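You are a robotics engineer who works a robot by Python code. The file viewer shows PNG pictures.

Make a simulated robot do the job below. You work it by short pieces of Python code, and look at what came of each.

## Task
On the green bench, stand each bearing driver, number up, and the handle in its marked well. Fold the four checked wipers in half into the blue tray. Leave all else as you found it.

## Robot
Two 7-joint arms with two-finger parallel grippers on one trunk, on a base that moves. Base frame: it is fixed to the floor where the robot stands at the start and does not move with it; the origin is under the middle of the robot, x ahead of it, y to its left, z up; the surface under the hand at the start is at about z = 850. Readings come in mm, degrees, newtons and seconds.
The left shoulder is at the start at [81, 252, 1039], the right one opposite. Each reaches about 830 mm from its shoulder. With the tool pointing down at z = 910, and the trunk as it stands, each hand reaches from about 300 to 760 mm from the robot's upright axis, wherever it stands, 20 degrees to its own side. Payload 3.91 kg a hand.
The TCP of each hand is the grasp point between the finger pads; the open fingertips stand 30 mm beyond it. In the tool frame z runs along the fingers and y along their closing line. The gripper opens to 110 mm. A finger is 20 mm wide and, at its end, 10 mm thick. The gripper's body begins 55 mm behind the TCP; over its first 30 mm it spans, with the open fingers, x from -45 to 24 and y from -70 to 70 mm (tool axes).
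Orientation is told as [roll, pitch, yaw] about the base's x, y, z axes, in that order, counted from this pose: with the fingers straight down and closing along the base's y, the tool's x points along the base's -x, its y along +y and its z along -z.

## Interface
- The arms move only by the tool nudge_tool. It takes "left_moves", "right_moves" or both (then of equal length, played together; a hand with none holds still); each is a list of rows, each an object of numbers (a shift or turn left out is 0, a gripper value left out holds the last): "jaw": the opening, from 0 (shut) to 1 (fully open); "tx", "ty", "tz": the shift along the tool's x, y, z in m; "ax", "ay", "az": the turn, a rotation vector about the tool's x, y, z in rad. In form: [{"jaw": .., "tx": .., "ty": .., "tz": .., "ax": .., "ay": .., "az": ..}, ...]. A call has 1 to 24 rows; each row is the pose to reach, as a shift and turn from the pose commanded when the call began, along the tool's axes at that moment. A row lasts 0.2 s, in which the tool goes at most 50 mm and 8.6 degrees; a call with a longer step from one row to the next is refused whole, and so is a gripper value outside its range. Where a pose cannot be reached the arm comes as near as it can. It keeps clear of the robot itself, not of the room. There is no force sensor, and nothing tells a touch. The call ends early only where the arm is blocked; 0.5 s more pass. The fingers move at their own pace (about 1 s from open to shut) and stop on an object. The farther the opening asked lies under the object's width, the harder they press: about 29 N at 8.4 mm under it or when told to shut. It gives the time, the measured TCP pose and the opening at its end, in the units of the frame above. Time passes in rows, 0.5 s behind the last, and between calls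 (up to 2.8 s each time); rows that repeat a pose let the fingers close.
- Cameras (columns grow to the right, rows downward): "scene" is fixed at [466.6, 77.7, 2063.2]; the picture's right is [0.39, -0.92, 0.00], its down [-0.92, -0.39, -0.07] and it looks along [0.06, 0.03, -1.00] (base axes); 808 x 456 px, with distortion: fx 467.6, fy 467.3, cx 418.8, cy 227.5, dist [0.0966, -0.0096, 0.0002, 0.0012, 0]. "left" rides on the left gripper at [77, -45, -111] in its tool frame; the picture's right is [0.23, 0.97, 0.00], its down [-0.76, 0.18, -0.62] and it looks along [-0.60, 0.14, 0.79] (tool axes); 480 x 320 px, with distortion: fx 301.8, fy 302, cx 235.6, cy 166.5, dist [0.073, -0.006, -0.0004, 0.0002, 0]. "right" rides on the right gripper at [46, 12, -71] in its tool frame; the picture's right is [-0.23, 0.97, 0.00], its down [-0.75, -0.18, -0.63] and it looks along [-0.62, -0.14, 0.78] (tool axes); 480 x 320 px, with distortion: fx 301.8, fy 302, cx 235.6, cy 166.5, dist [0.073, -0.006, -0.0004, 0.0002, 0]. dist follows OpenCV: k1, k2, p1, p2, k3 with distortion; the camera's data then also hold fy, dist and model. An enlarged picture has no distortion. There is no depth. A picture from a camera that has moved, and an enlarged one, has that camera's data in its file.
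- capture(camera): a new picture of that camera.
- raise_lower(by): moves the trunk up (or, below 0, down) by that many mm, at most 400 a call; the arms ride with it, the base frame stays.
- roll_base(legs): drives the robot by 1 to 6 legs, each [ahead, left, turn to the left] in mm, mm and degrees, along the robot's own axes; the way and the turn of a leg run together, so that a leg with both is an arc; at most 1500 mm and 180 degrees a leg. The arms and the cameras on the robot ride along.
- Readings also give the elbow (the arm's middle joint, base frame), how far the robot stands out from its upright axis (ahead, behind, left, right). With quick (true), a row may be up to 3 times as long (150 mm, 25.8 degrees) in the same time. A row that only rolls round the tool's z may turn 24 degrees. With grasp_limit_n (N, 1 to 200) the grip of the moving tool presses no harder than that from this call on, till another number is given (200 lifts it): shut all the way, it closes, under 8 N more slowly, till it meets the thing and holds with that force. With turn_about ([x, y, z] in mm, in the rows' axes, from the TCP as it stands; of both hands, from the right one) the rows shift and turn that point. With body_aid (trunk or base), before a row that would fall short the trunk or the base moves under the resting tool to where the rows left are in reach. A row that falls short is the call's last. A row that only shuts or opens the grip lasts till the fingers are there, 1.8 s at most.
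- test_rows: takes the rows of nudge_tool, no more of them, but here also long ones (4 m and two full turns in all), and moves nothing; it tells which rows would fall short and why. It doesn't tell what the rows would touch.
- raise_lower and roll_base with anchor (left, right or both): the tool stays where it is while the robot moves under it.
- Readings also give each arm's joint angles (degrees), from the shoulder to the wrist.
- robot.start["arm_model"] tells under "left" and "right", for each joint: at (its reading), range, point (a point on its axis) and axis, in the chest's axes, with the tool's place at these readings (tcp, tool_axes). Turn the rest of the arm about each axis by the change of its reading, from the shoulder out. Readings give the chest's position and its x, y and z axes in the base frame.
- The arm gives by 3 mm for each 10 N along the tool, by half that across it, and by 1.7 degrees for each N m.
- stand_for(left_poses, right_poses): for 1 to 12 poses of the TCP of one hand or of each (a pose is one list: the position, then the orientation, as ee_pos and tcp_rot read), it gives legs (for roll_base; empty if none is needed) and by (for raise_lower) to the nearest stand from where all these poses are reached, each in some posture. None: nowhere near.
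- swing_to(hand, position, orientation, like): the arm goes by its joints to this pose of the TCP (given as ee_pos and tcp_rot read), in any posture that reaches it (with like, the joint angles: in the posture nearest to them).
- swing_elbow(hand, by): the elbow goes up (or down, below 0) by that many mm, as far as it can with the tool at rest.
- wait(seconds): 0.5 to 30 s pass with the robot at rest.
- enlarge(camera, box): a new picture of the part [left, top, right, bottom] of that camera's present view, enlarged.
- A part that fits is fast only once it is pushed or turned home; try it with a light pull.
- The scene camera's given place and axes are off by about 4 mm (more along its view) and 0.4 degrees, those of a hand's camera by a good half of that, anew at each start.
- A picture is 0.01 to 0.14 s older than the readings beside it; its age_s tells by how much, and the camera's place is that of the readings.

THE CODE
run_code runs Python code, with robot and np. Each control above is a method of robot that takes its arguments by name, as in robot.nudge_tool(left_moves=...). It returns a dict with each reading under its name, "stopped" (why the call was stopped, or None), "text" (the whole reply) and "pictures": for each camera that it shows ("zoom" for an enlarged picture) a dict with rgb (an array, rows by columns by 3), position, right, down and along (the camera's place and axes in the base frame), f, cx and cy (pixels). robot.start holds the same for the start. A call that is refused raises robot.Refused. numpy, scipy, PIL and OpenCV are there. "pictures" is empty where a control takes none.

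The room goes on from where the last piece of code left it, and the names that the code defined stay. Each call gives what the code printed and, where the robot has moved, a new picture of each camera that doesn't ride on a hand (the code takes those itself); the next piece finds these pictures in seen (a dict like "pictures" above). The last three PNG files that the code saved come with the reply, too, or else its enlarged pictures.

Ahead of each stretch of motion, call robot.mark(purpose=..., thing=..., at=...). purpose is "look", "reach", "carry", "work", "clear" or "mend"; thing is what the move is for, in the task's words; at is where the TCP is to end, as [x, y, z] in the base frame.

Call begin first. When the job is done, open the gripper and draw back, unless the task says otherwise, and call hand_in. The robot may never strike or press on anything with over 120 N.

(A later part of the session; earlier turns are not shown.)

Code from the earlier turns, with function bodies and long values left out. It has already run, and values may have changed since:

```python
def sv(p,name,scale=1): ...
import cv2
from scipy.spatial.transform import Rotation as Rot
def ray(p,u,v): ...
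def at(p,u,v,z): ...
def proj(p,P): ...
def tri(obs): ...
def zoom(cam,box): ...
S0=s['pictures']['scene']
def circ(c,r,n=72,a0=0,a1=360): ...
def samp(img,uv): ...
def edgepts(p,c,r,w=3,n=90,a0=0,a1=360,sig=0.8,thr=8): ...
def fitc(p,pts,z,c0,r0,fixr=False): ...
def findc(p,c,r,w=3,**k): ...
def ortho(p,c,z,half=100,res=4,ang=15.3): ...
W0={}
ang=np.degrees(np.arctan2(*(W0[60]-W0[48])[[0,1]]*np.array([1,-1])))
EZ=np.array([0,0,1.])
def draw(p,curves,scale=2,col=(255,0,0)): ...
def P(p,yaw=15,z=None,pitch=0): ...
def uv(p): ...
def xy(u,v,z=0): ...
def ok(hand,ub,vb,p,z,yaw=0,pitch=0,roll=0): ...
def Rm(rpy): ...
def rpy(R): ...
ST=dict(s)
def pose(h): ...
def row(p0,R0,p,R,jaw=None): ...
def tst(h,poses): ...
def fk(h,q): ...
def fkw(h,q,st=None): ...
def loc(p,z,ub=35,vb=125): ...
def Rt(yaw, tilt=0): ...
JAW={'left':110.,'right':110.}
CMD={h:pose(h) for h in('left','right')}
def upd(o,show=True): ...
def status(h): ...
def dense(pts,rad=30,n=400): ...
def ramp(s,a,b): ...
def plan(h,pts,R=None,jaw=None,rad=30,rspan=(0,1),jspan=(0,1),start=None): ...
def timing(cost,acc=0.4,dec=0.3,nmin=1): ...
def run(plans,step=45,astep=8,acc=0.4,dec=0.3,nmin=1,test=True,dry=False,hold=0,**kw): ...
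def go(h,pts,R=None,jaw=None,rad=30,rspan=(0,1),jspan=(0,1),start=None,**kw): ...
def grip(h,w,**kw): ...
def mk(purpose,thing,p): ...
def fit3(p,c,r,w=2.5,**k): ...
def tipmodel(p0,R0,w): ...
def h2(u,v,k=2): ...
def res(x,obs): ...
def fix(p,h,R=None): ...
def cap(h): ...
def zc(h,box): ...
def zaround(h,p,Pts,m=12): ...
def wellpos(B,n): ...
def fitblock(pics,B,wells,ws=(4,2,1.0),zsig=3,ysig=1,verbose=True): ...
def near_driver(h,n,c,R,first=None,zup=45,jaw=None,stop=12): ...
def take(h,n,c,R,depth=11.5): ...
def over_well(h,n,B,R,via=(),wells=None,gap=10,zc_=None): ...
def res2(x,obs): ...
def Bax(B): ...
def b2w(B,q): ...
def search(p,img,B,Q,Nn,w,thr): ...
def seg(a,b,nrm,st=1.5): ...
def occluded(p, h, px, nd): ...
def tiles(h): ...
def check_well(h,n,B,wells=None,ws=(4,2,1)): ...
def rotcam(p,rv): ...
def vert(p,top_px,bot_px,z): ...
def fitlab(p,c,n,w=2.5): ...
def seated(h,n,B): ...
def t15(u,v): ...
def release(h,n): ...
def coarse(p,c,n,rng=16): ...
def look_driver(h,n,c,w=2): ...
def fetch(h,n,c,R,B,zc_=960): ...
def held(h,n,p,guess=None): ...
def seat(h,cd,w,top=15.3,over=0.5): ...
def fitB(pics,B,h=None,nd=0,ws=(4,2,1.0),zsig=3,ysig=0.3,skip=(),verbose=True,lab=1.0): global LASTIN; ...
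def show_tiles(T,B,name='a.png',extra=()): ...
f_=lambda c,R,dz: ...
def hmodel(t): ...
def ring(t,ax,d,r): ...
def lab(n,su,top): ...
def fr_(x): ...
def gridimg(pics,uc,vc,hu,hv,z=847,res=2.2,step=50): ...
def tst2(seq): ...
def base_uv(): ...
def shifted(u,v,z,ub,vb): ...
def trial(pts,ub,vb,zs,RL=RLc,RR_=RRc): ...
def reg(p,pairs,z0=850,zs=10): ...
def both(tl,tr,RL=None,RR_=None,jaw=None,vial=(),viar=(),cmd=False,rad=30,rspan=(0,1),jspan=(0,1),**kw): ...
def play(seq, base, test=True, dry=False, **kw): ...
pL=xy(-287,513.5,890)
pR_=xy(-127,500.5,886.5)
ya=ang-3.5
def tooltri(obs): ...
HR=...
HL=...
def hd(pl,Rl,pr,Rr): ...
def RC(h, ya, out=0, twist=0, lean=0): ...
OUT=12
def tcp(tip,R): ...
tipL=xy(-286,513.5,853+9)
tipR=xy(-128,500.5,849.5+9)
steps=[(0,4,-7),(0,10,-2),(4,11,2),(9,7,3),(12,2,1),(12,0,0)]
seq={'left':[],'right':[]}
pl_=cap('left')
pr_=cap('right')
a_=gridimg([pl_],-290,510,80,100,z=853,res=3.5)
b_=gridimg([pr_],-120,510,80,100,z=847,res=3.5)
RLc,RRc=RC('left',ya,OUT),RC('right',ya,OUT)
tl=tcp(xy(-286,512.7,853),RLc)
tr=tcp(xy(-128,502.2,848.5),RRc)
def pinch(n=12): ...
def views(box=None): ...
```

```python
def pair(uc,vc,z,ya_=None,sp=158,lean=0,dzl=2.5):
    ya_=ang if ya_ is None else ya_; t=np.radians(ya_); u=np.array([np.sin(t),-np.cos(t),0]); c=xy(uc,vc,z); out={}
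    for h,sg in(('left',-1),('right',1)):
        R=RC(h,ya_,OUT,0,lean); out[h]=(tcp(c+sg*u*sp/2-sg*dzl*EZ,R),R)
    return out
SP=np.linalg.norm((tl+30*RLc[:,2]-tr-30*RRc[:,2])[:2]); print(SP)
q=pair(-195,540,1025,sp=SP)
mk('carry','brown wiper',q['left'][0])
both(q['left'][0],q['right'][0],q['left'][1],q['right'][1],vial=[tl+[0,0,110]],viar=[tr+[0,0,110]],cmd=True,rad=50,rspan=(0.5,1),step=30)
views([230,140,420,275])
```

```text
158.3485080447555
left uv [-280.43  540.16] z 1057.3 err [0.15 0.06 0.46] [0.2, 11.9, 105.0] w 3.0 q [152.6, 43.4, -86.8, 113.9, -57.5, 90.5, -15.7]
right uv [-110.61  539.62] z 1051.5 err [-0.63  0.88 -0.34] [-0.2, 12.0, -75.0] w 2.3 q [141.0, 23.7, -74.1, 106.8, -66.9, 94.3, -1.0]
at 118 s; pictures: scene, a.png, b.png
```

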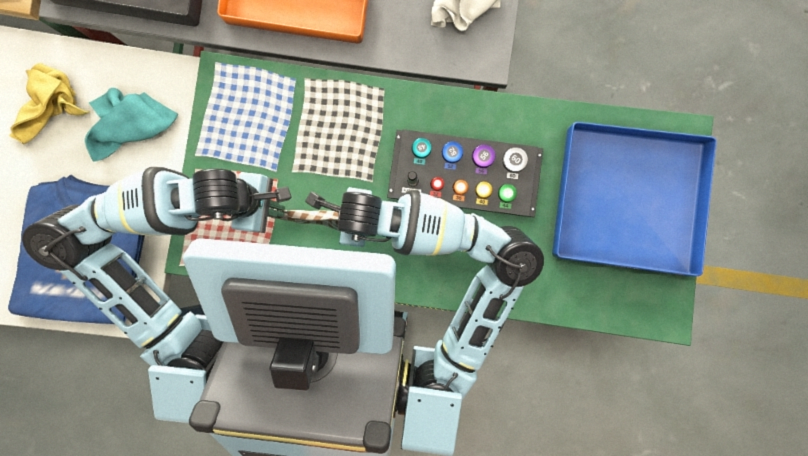

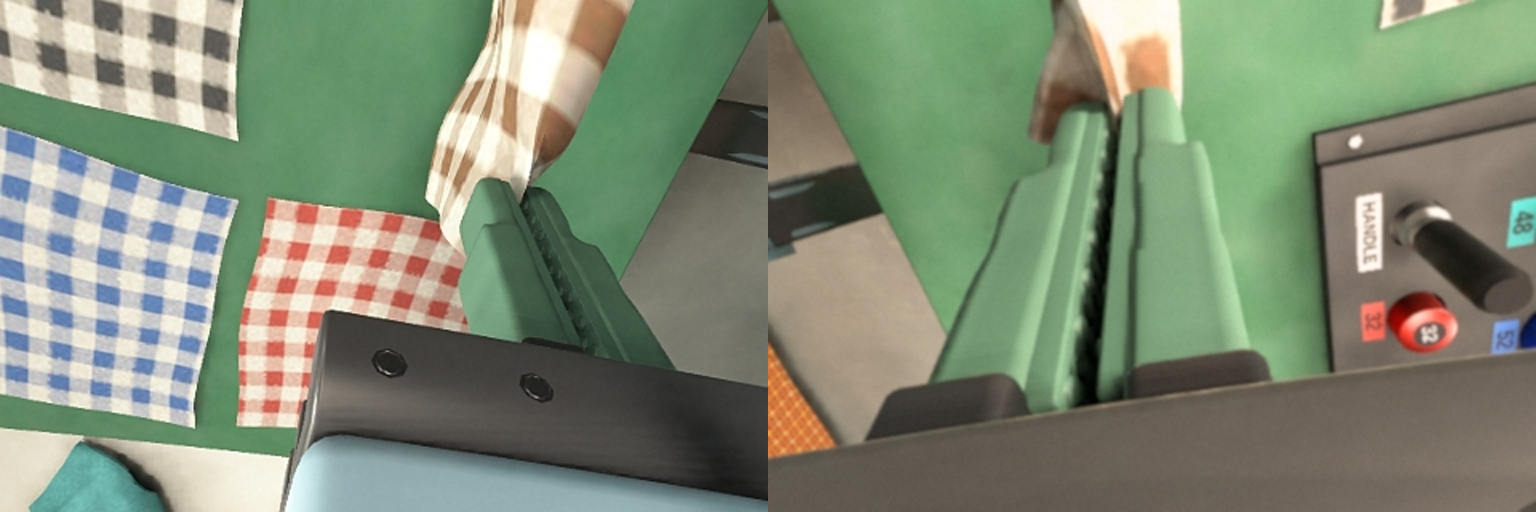

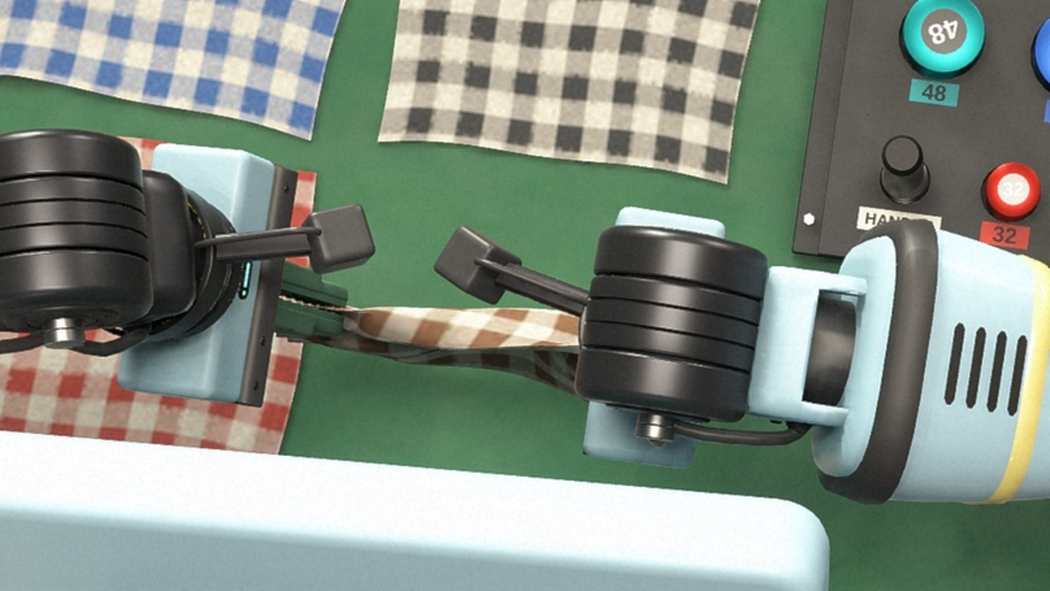

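```python
pl_=cap('left'); pr_=cap('right')
for nm,p_,px in (('orange',pr_,(20/1.6,400/1.6)),('darkR',pr_,(60/1.6,215/1.6)),('darkL',pl_,(740/1.6,140/1.6))):
    print(nm,[uv(at(p_,*px,z_)).round() for z_ in (0,150,300,600,800)])
print(base_uv())
sv(zc('right',[0,60,200,320]),'a.png',2); sv(zc('left',[330,0,480,220]),'b.png',2); sv(zoom('scene',[140,280,520,456]),'c.png',1.4)
```

```text
orange [array([ 655., -816.]), array([ 549., -634.]), array([ 444., -452.]), array([234., -88.]), array([ 93., 155.])]
darkR [array([ 121., -380.]), array([  87., -256.]), array([  52., -132.]), array([-16., 117.]), array([-62., 282.])]
darkL [array([-284., -363.]), array([-277., -240.]), array([-271., -118.]), array([-258.,  128.]), array([-249.,  291.])]
[-139.7   123.34]
at 118 s; pictures: a.png, b.png, c.png
```

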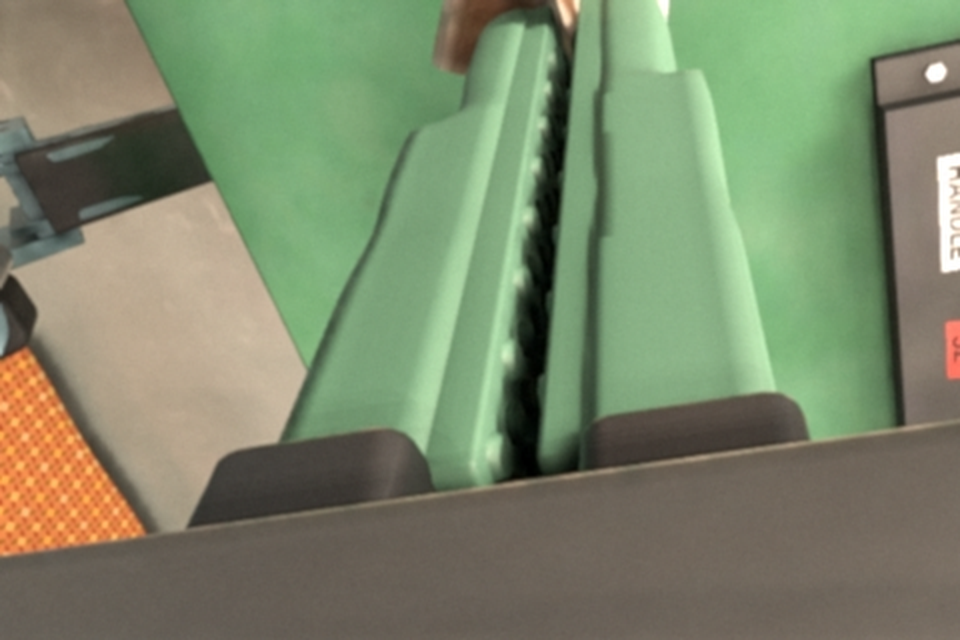

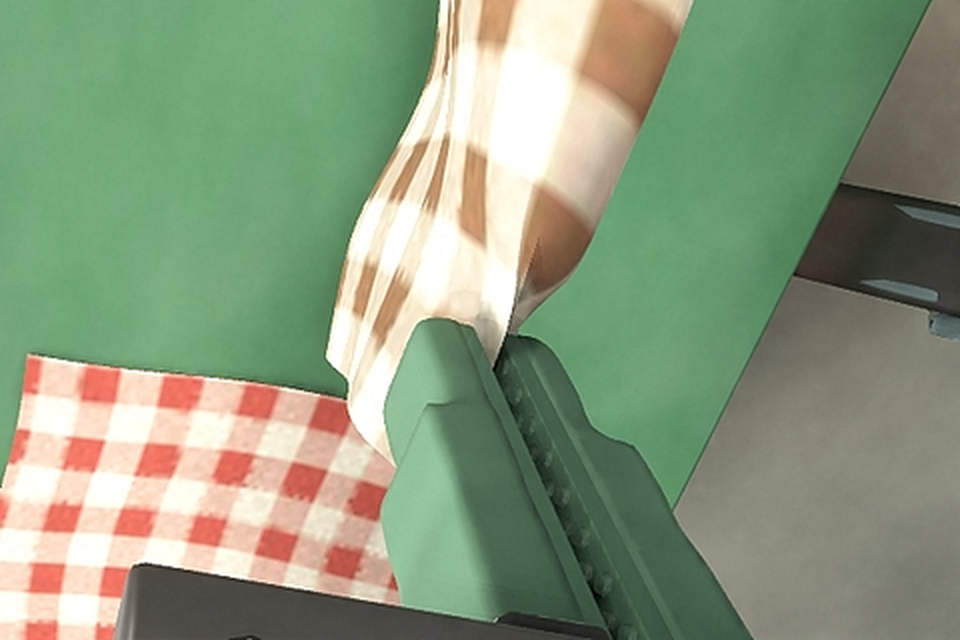

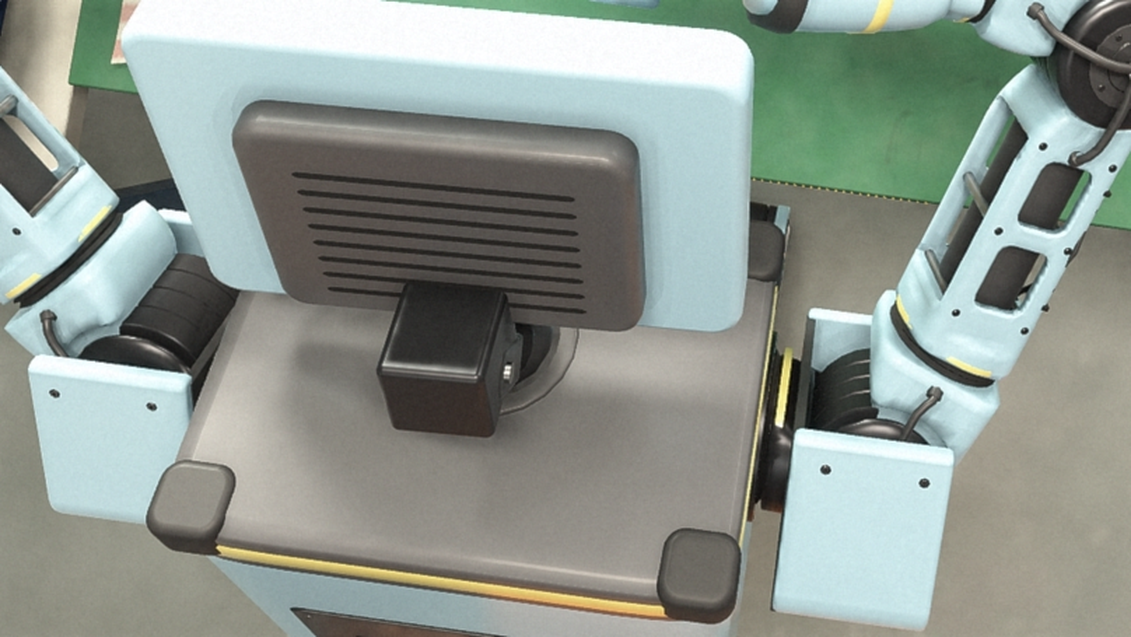

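```python
print('knee',[uv(at(S0,400,312,z_)).round() for z_ in (300,450,600)])
Zs=zoom('scene',[265,195,355,245]); sv(Zs,'a.png',1.5)
Zl=zc('left',[240,0,420,170]); Zr=zc('right',[130,0,290,110]); sv(Zl,'b.png',2); sv(Zr,'c.png',2)
FL=856.0  # tray floor, mean of both hands' readings
def laypath(sg,vcon,uc,L=115,floor=FL,lean=20,sp=158,ya_=None):
    # sg=+1: travel away from the robot
    keys=[(-16,L+45,0),(-7,L+18,0),(4,L-2,0.1),(60,L-55,0.6),(108,17,1),(120,9,1)]
    return [pair(uc,vcon+sg*dv,floor+hg,ya_,sp,-sg*lean*f_) for dv,hg,f_ in keys]
def trial2(qs,ub,vb):
    b=base_uv(); sh=xy(b[0]-ub,b[1]-vb)
    return tst2({h:[(q[h][0]+sh,q[h][1]) for q in qs] for h in('left','right')})[:300]
for ub in (430,480):
    print(ub,'near',trial2(laypath(1,562,551),ub,123))
    print(ub,'far',trial2(laypath(-1,830,551),ub,150),'|',trial2(laypath(-1,830,551),ub,190))
```

```text
knee [array([  4., 270.]), array([  7., 287.]), array([ 11., 304.])]
430 near every row is in reach
430 far left hand would fall short: row 1, 2, 3 (row 1: the arm is stretched; short by 55.0 mm and 0.0 degrees; another posture of the arm reaches the last pose; with body_aid the robot looks for a place from which the rows are in reach) | left hand would fall short: row 1, 2 (row 1: the arm would meet the robot's body; short by 21.0 mm and 0.0 degrees; the last pose is in reach with the trunk moved by 50.0 mm; with body_aid the robot looks for a place from which the rows are in reach)
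480 near every row is in reach
480 far left hand would fall short: row 1, 2 (row 1: the arm would meet the robot's body; short by 35.0 mm and 0.0 degrees; another posture of the arm reaches the last pose; with body_aid the robot looks for a place from which the rows are in reach) | every row is in reach
at 118 s; pictures: scene, a.png, b.png, c.png
```

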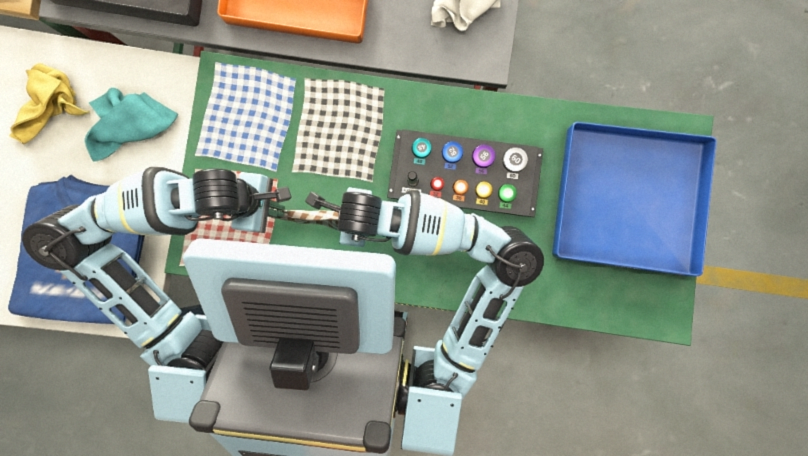

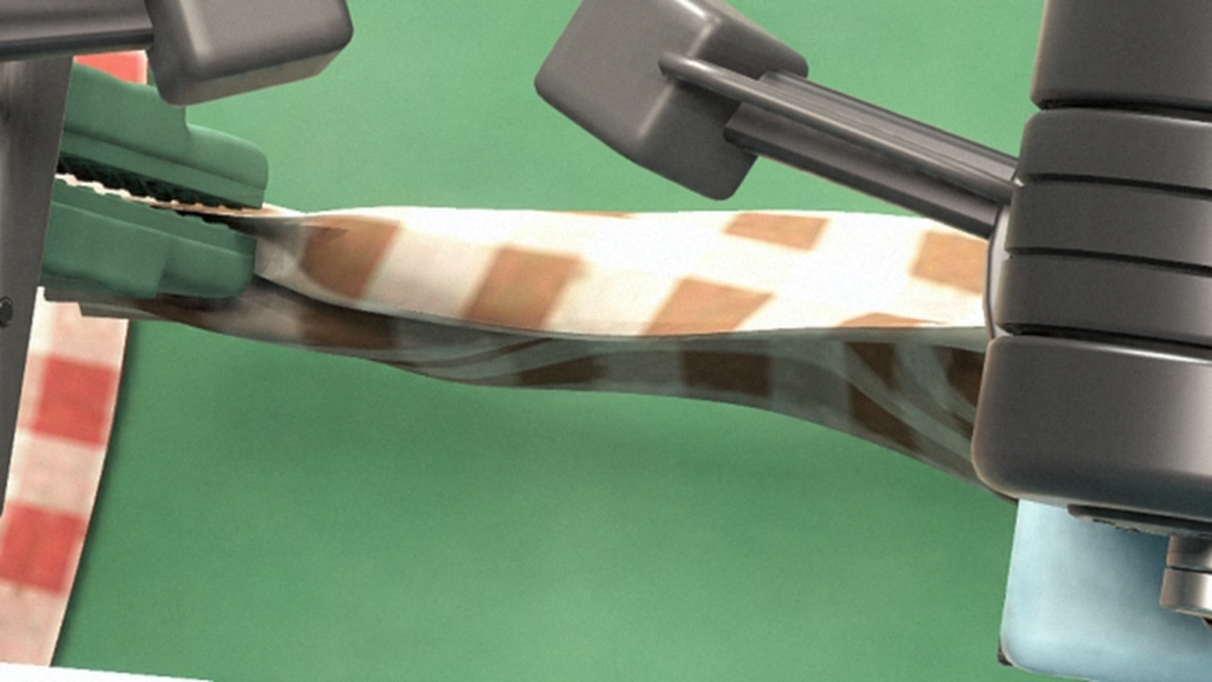

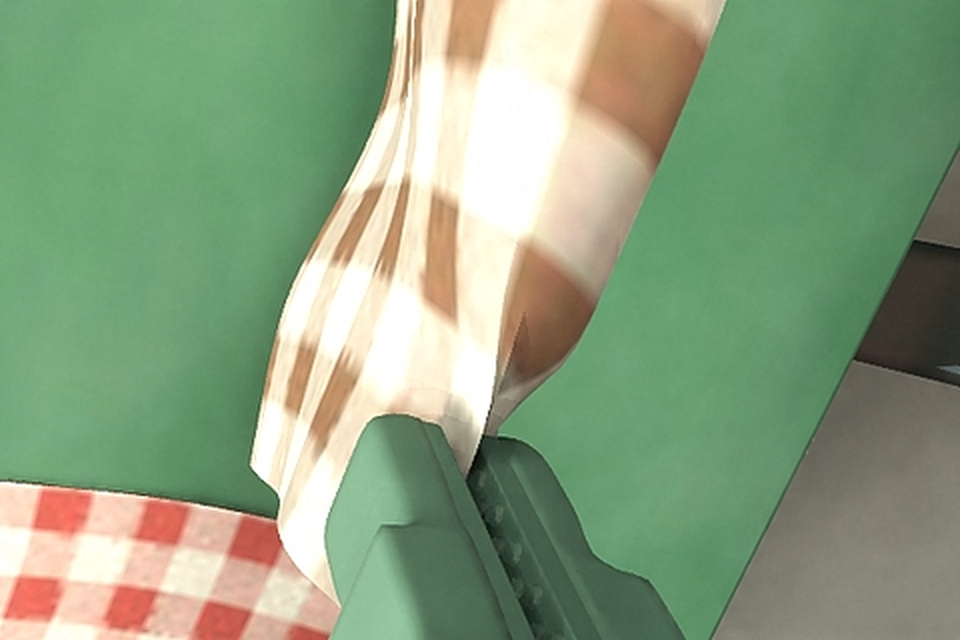

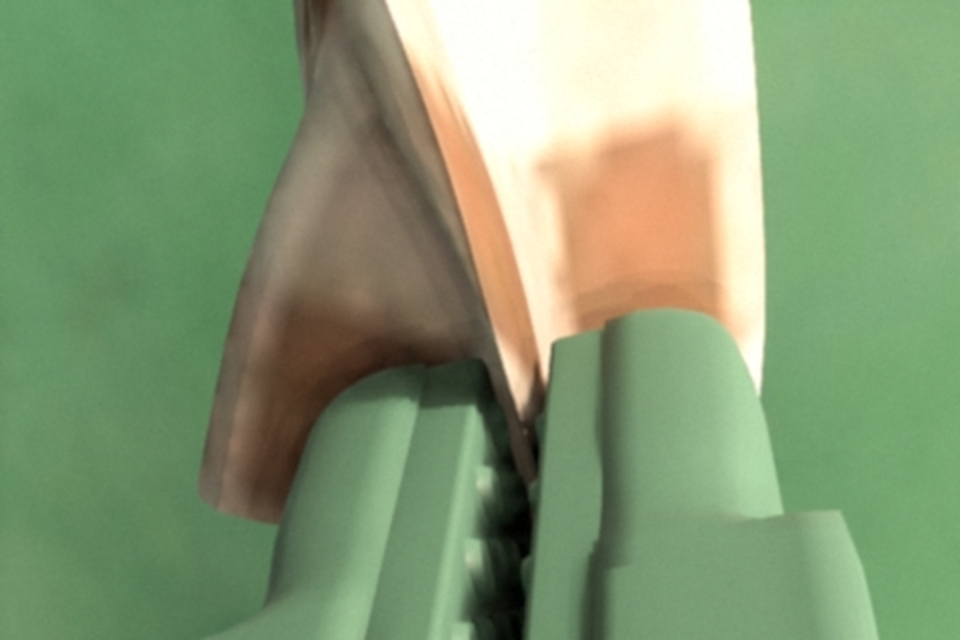

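```python
def rebase(o,old):
    # the commanded poses ride with the base
    new=np.array(o['robot x, y, heading']); Rz=Rot.from_euler('z',new[2]-old[2],degrees=True).as_matrix()
    for h in CMD: CMD[h]=pose(h)
def roll(du,dv=0,turn=0,**kw):
    old=np.array(ST['robot x, y, heading']); hd_=np.radians(old[2]+turn/2); d=xy(du,dv)[:2]
    a=d@[np.cos(hd_),np.sin(hd_)]; l_=d@[-np.sin(hd_),np.cos(hd_)]; t0=ST['t']
    o=upd(robot.roll_base(legs=[[float(a),float(l_),float(turn)]],**kw)); rebase(o,old)
    print('base',base_uv(),ST['robot x, y, heading'][2],'took',round(ST['t']-t0,1),'tips',[uv(pose(h)[0]+30*pose(h)[1][:,2]) for h in('left','right')],'w',ST['left_gripper_width'],ST['right_gripper_width'])
    return o
def topair(q,**kw): return both(q['left'][0],q['right'][0],q['left'][1],q['right'][1],**kw)
q=pair(-75,546,1048,sp=SP)
mk('carry','brown wiper',pair(551,690,866)['left'][0])
topair(q,cmd=True,step=35)
roll(626)
views([520,110,790,300])
```

```text
left uv [-159.72  546.88] z 1079.7 err [ 1.03 -0.43 -0.14] [0.3, 12.0, 105.4] w 3.0 q [151.9, 22.7, -83.3, 101.1, -58.8, 89.3, -6.8]
right uv [  9.97 545.86] z 1074.8 err [-0.25  0.39 -0.04] [-0.2, 12.1, -75.0] w 2.3 q [141.0, 41.9, -70.1, 111.2, -61.8, 101.6, -11.9]
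base [501.98 128.42] 16.3 took 6.0 tips [array([481.99, 551.25]), array([639.38, 553.51])] w 3.0 2.3
at 126 s; pictures: scene, a.png, b.png
```

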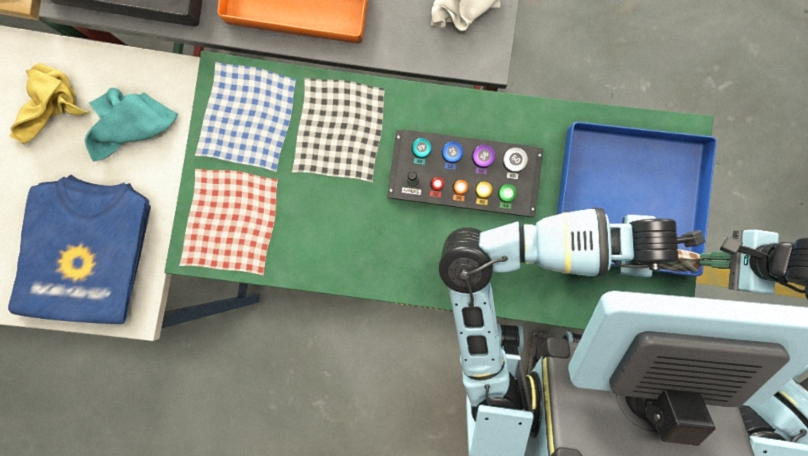

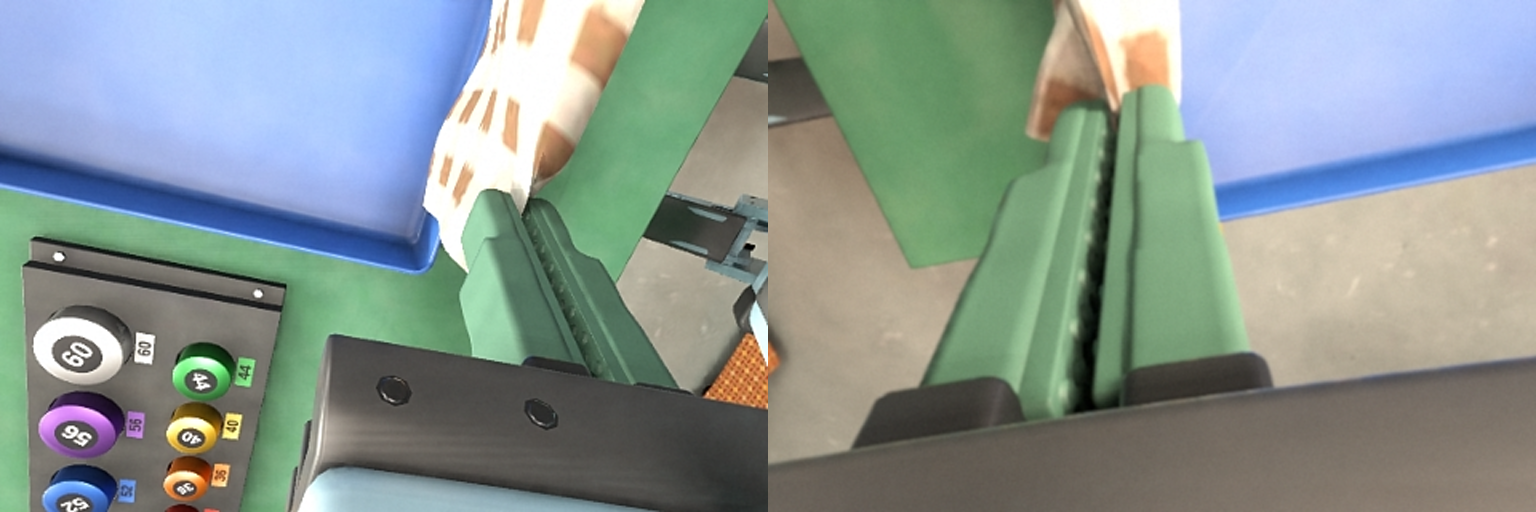

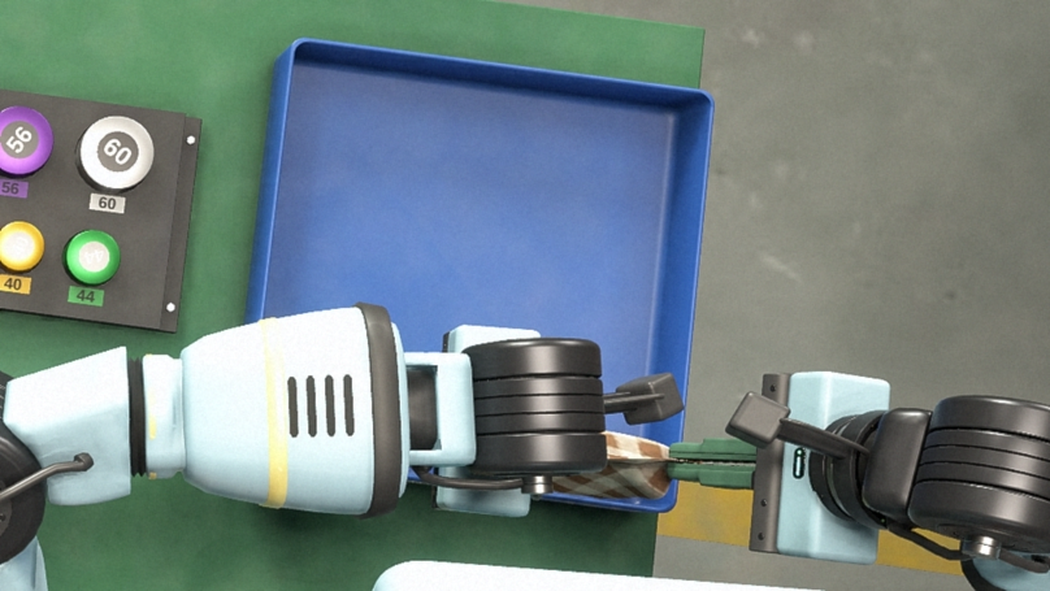

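```python
pl_=cap('left'); pr_=cap('right')
def h16(u,v): return h2(u,v,1.6)
def drift_scene(pxl,pxr,Z):
    out=[]
    for h,H_,px in(('left',HL,pxl),('right',HR,pxr)):
        p0,R0=pose(h); c=p0+R0@H_; out.append(uv(c)-uv(at(Z,*px,c[2]-2)))
    return out
Zy=zoom('scene',[520,110,790,300])
print('told-scene by housings',drift_scene(h2(652,400,1.3),h2(757,418,1.3),Zy))
Bx=fitB([pl_],np.r_[W0[48]+[-3,4,4],ang+0.5],'left',0,ws=(10,),ysig=1,zsig=3,skip=('far',))
print('told-scene at well 60',uv(wellpos(Bx,60))-uv(W0[60]))
a_=gridimg([pl_],400,600,150,130,z=900,res=2.4); b_=gridimg([pr_],700,600,100,130,z=895,res=2.4)
sv(np.hstack([a_,b_]),'a.png')
sv(draw(pl_,[LASTIN],2),'b.png')
```

```text
told-scene by housings [array([ 3.69, -4.2 ]), array([ 0.7 , -3.58])]
block [736.59 182.1  868.18  14.96] score 152 next [(151, array([ 0.98, -3.23,  3.77,  0.04]))] {'l36': (12, 47), 'l40': (10, 47), 'l44': (18, 47), 'l52': (17, 47), 'l56': (22, 47), 'l60': (25, 47), 'near': (45, 85), 'right': (44, 68)}
told-scene at well 60 [ 2.39 -0.27]
at 126 s; pictures: a.png, b.png
```

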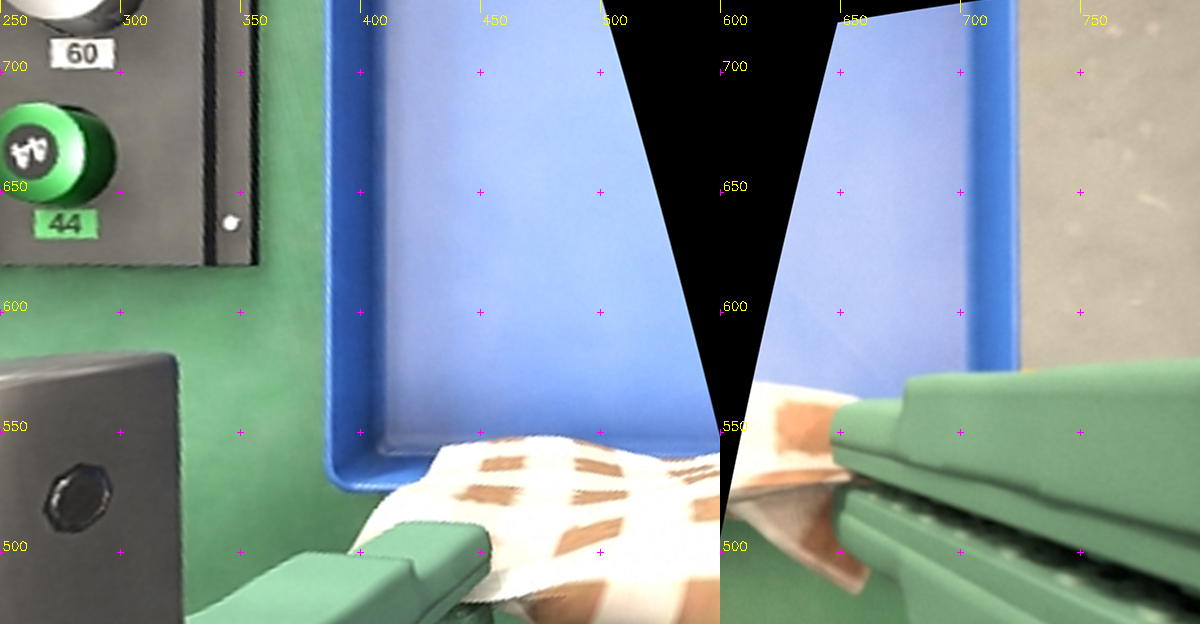

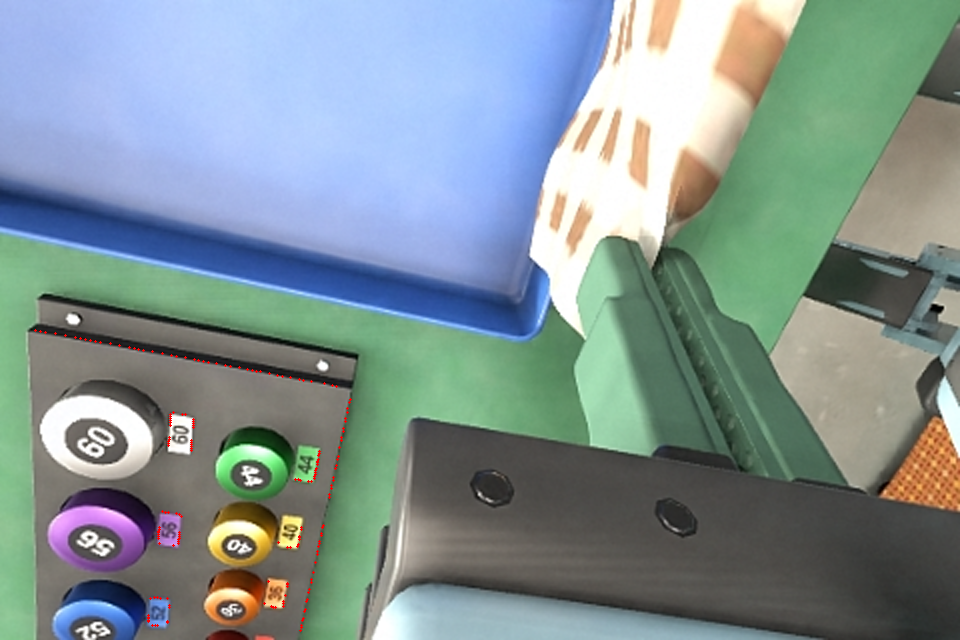

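```python
from scipy.interpolate import PchipInterpolator
def glide(keys,uc,sp,step=24,acc=0.45,dec=0.3,ya_=None,base=None,dry=False):
    # keys: rows of (v, z, lean, jaw or nan); starts from the present pose
    K=np.array(keys,float); d=np.r_[0,np.cumsum(np.maximum(np.linalg.norm(np.diff(K[:,:2],axis=0),axis=1),abs(np.diff(K[:,2]))*step/6.5))]
    f=PchipInterpolator(d,K[:,:3]); ss=timing(d/step,acc,dec)*step; seq={'left':[],'right':[]}
    base=base or {h:pose(h) for h in seq}; q0=pair(uc,K[0,0],K[0,1],ya_,sp,K[0,2])
    for s_ in ss:
        v_,z_,l_=f(s_); q=pair(uc,v_,z_,ya_,sp,l_); fade=1-min(1,s_/max(d[1],1e-6))
        j=None if K.shape[1]<4 else float(np.interp(s_,d,K[:,3]))
        for h in seq:
            dR=Rot.from_matrix(base[h][1]@q0[h][1].T).as_rotvec()
            seq[h].append((q[h][0]+fade*(base[h][0]-q0[h][0]),Rot.from_rotvec(dR*fade).as_matrix()@q[h][1],j))
    o=play(seq,base,dry=dry)
    if o:
        for h in seq: p0,R0=pose(h); print(h,'tip',uv(p0+30*R0[:,2]),(p0+30*R0[:,2])[2],'err',p0-seq[h][-1][0],'w',ST[h+'_gripper_width'],'q',ST[h+'_joint angles'])
UC=555; v0=574
keys=[(552,1048,0),(v0-12,FL+172,0),(v0-6,FL+148,0),(v0+4,FL+126,-1),(v0+60,FL+72,-10),(v0+110,FL+21,-19),(v0+123,FL+11,-20)]
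mk('work','brown wiper',pair(UC,v0+123,FL+11,None,SP,-20)['left'][0])
glide(keys,UC,SP)
views([520,110,790,300])
```

```text
left tip [475.02 696.84] 869.5909995481478 err [-0.48  0.72  0.13] w 3.0 q [128.6, 8.4, -92.8, 56.5, -62.1, 95.0, -39.7]
right tip [632.97 696.64] 865.1170520117595 err [-0.66  1.15  0.63] w 2.3 q [122.7, 26.4, -82.5, 69.5, -70.5, 101.4, -40.4]
at 129 s; pictures: scene, a.png, b.png
```

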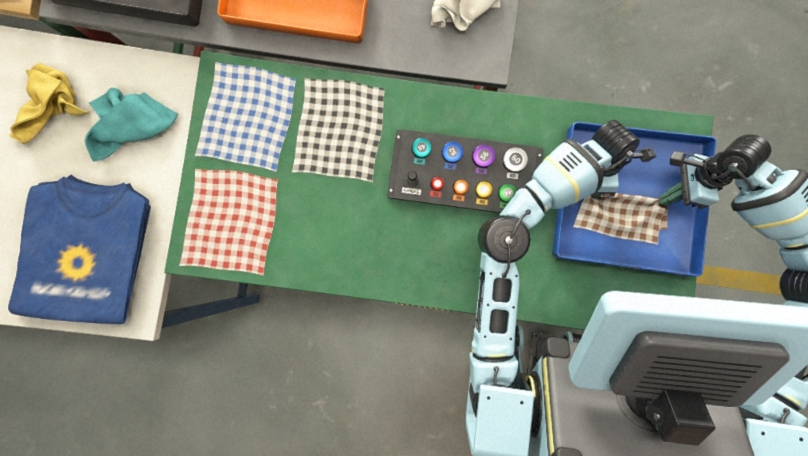

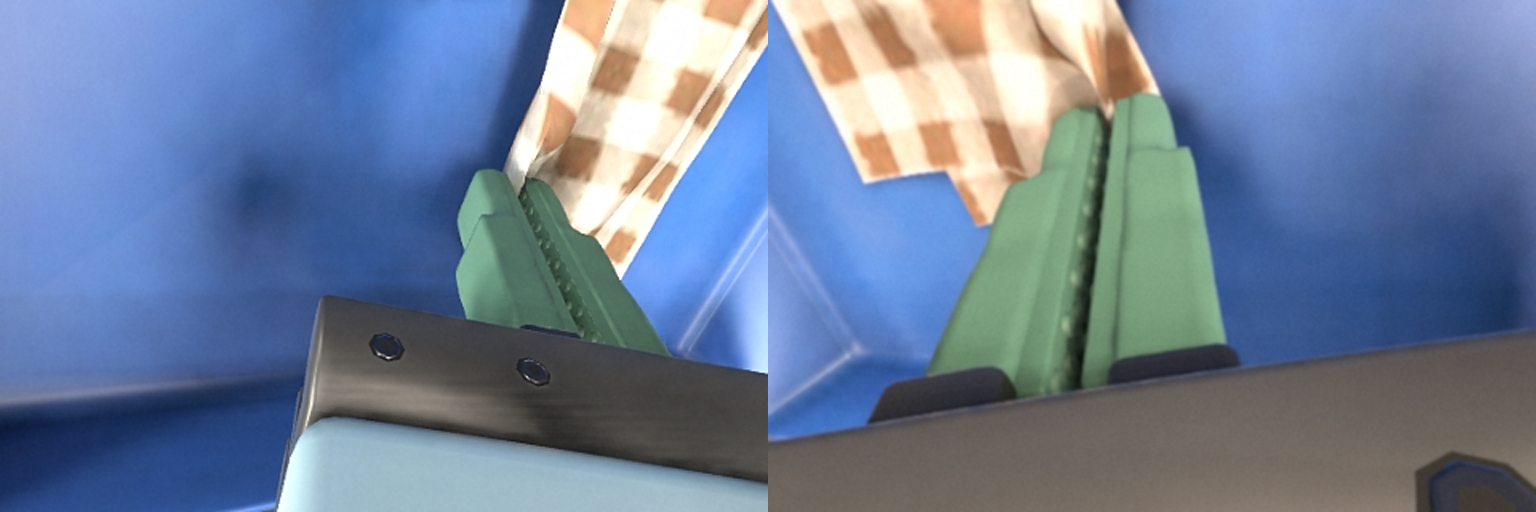

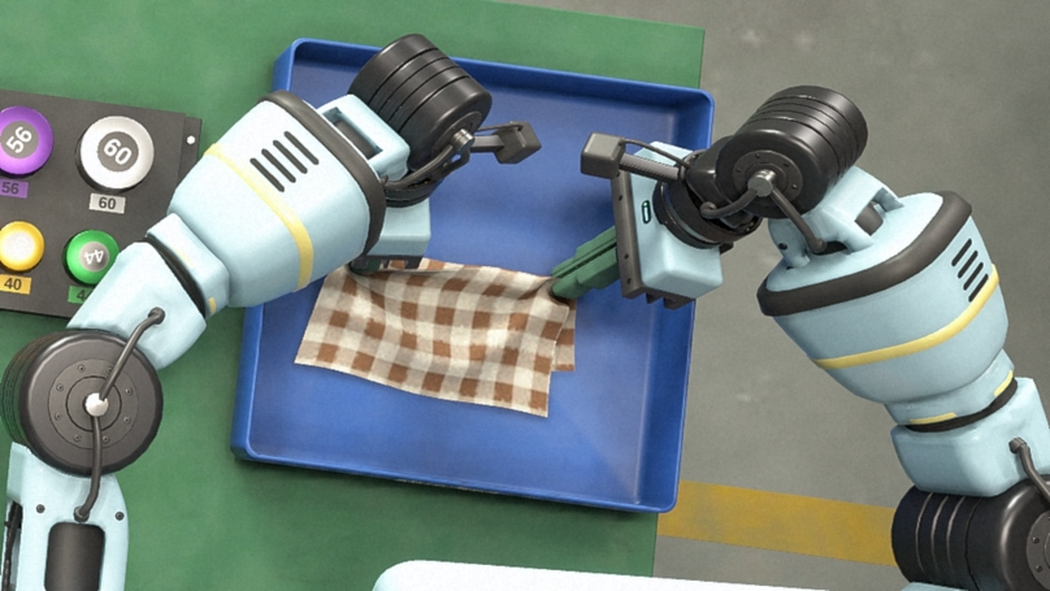

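```python
def trayview(name='a.png',z=850):
    Z=zoom('scene',[545,115,735,285]); Z1=zoom('scene',[555,185,715,275]); Z2_=zoom('scene',[560,115,725,210])
    sv(gridimg([Z,Z1,Z2_],555,695,185,185,z=z,res=2.7),name)
trayview()
sv(zoom('scene',[570,180,690,250]),'b.png',1.5)
sv(np.hstack([zc('left',[280,0,480,200])['rgb'],zc('right',[0,0,270,180])['rgb']]),'c.png',1.6)
```

```text
at 129 s; pictures: a.png, b.png, c.png
```

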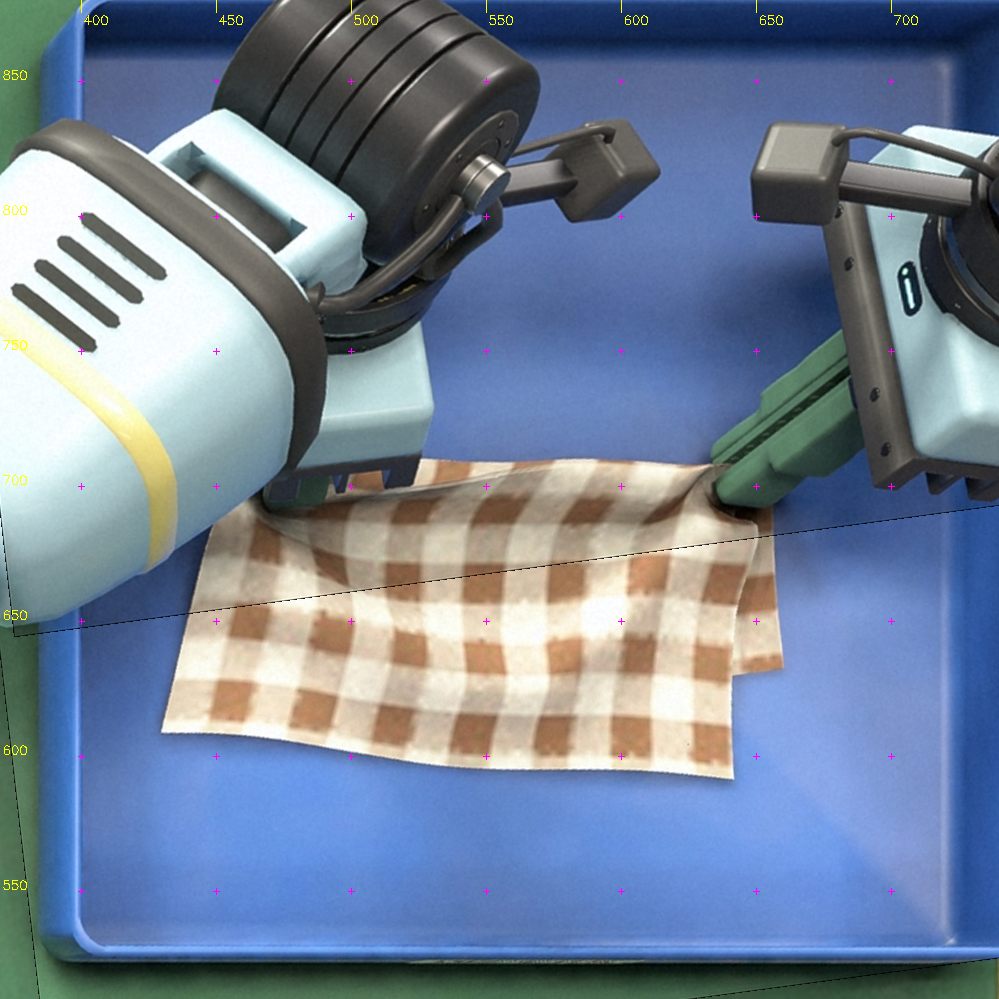

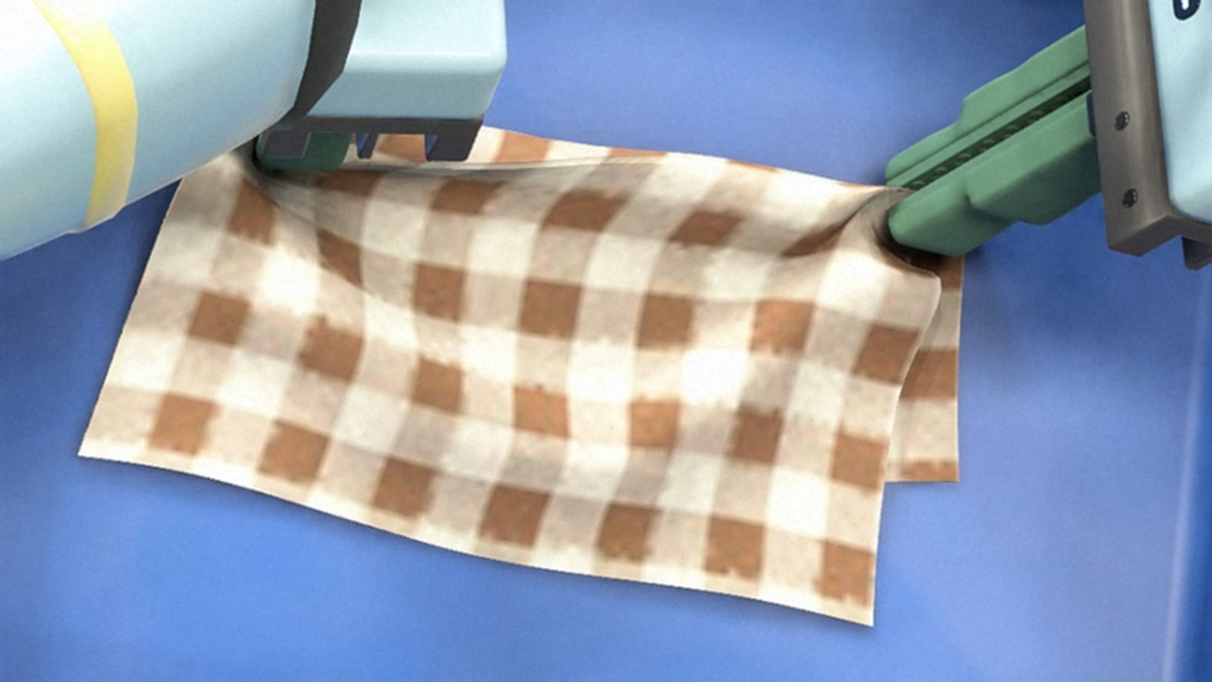

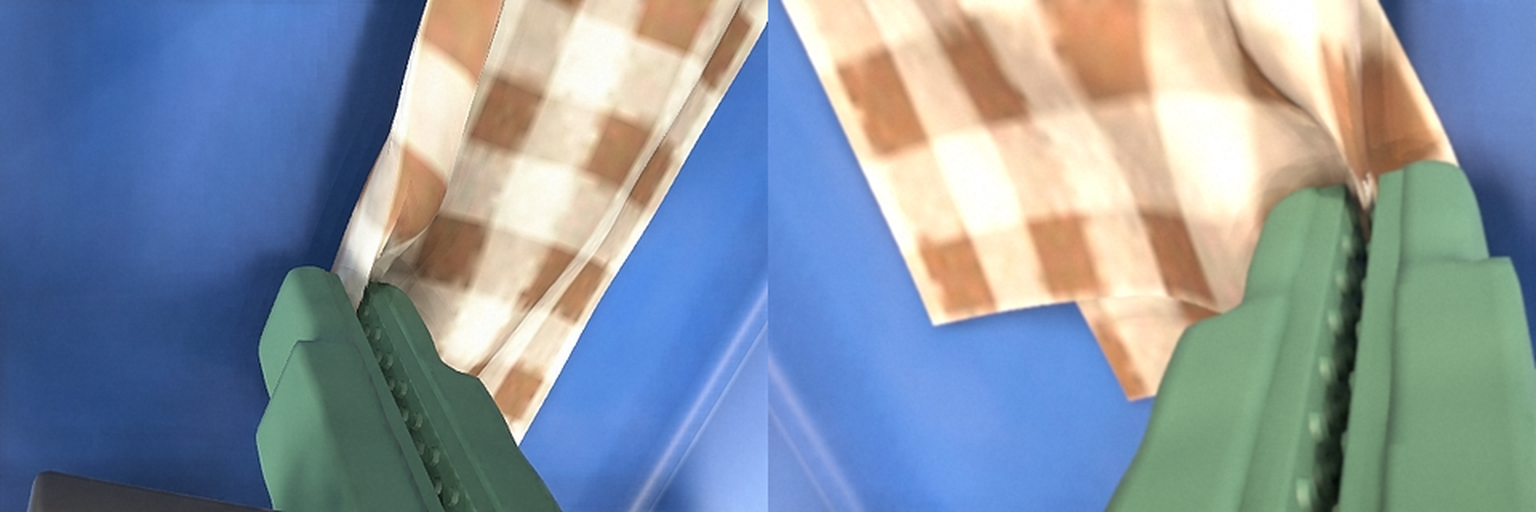

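```python
keys=[(697,FL+11,-20),(706,FL+10,-20),(717,FL+9,-20)]
mk('work','brown wiper',pair(UC,717,FL+9,None,SP,-20)['left'][0])
glide(keys,UC,SP,step=12)
trayview(); sv(zoom('scene',[570,175,690,245]),'b.png',1.5)
```

```text
left tip [475.1  717.47] 868.000670266156 err [0.13 0.87 0.53] w 3.0 q [128.2, 4.1, -93.0, 46.4, -62.7, 97.5, -45.0]
right tip [633.96 716.92] 862.4266262573756 err [-0.15  0.09 -0.07] w 2.3 q [122.9, 23.4, -82.8, 62.1, -71.4, 102.3, -44.3]
at 131 s; pictures: scene, a.png, b.png
```

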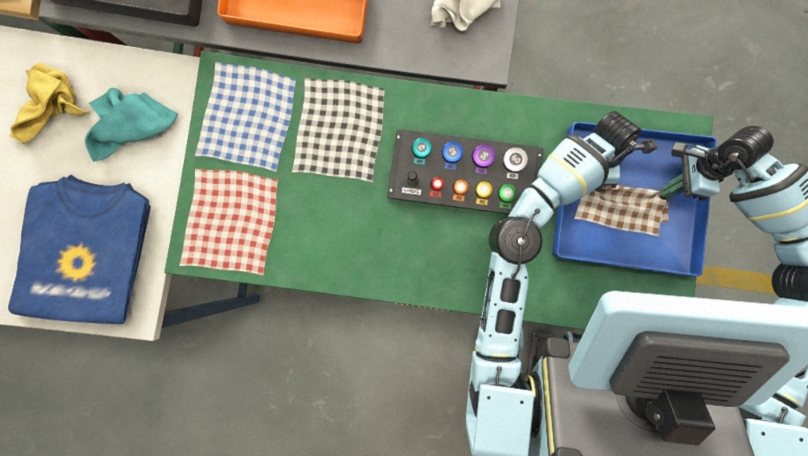

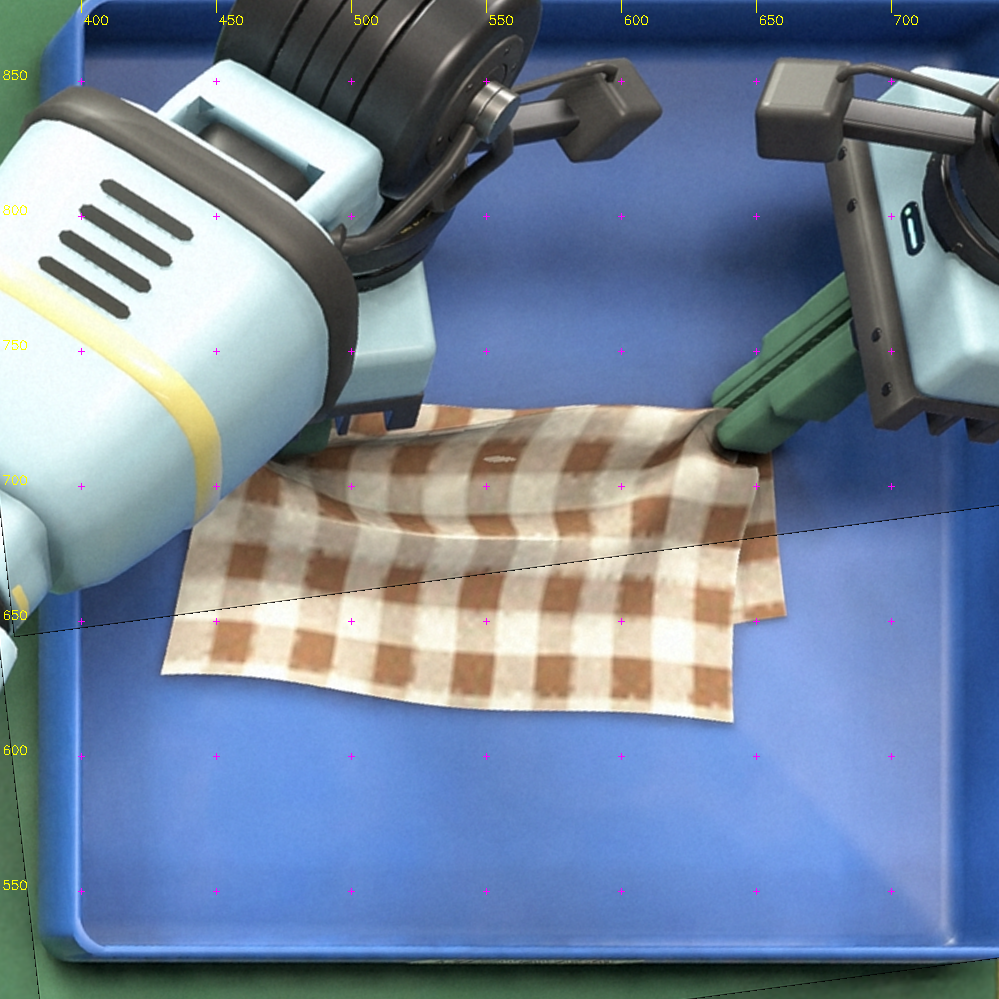

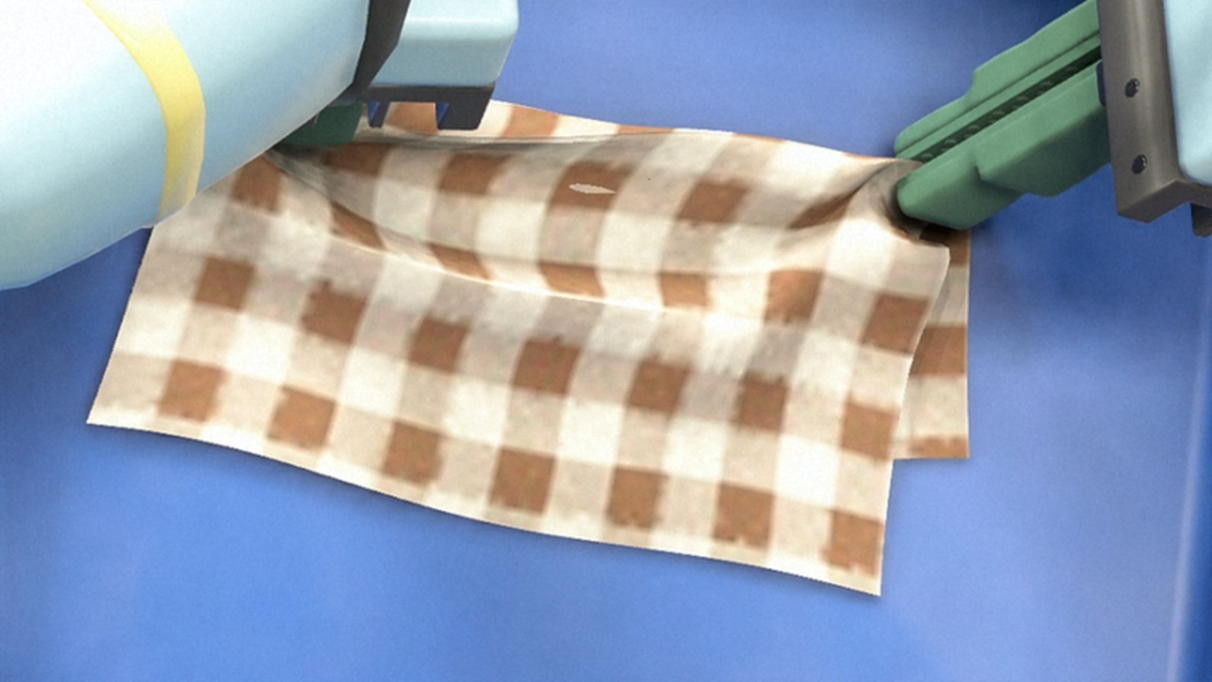

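```python
keys=[(717,FL+9,-20,0),(722,FL+9,-20,14),(730,FL+10,-18,26),(742,FL+22,-12,30),(745,FL+60,-4,30),(735,FL+115,0,30)]
mk('clear','brown wiper',pair(UC,735,FL+115,None,SP,0)['left'][0])
glide(keys,UC,SP,step=20,acc=0.25)
trayview(); sv(zoom('scene',[565,165,700,250]),'b.png',1.5)
sv(np.hstack([cv2.resize(cap(h)['rgb'],None,fx=1.6,fy=1.6,interpolation=cv2.INTER_CUBIC) for h in('left','right')]),'c.png')
```

```text
left tip [476.53 735.64] 973.0355884947496 err [ 1.14 -0.52 -0.44] w 30.4 q [140.5, 10.0, -91.9, 61.1, -67.9, 90.1, -38.8]
right tip [634.93 735.33] 968.1559742241445 err [ 0.66 -0.6  -0.34] w 30.4 q [132.7, 28.6, -79.0, 74.7, -77.9, 97.9, -39.6]
at 133 s; pictures: scene, a.png, b.png, c.png
```

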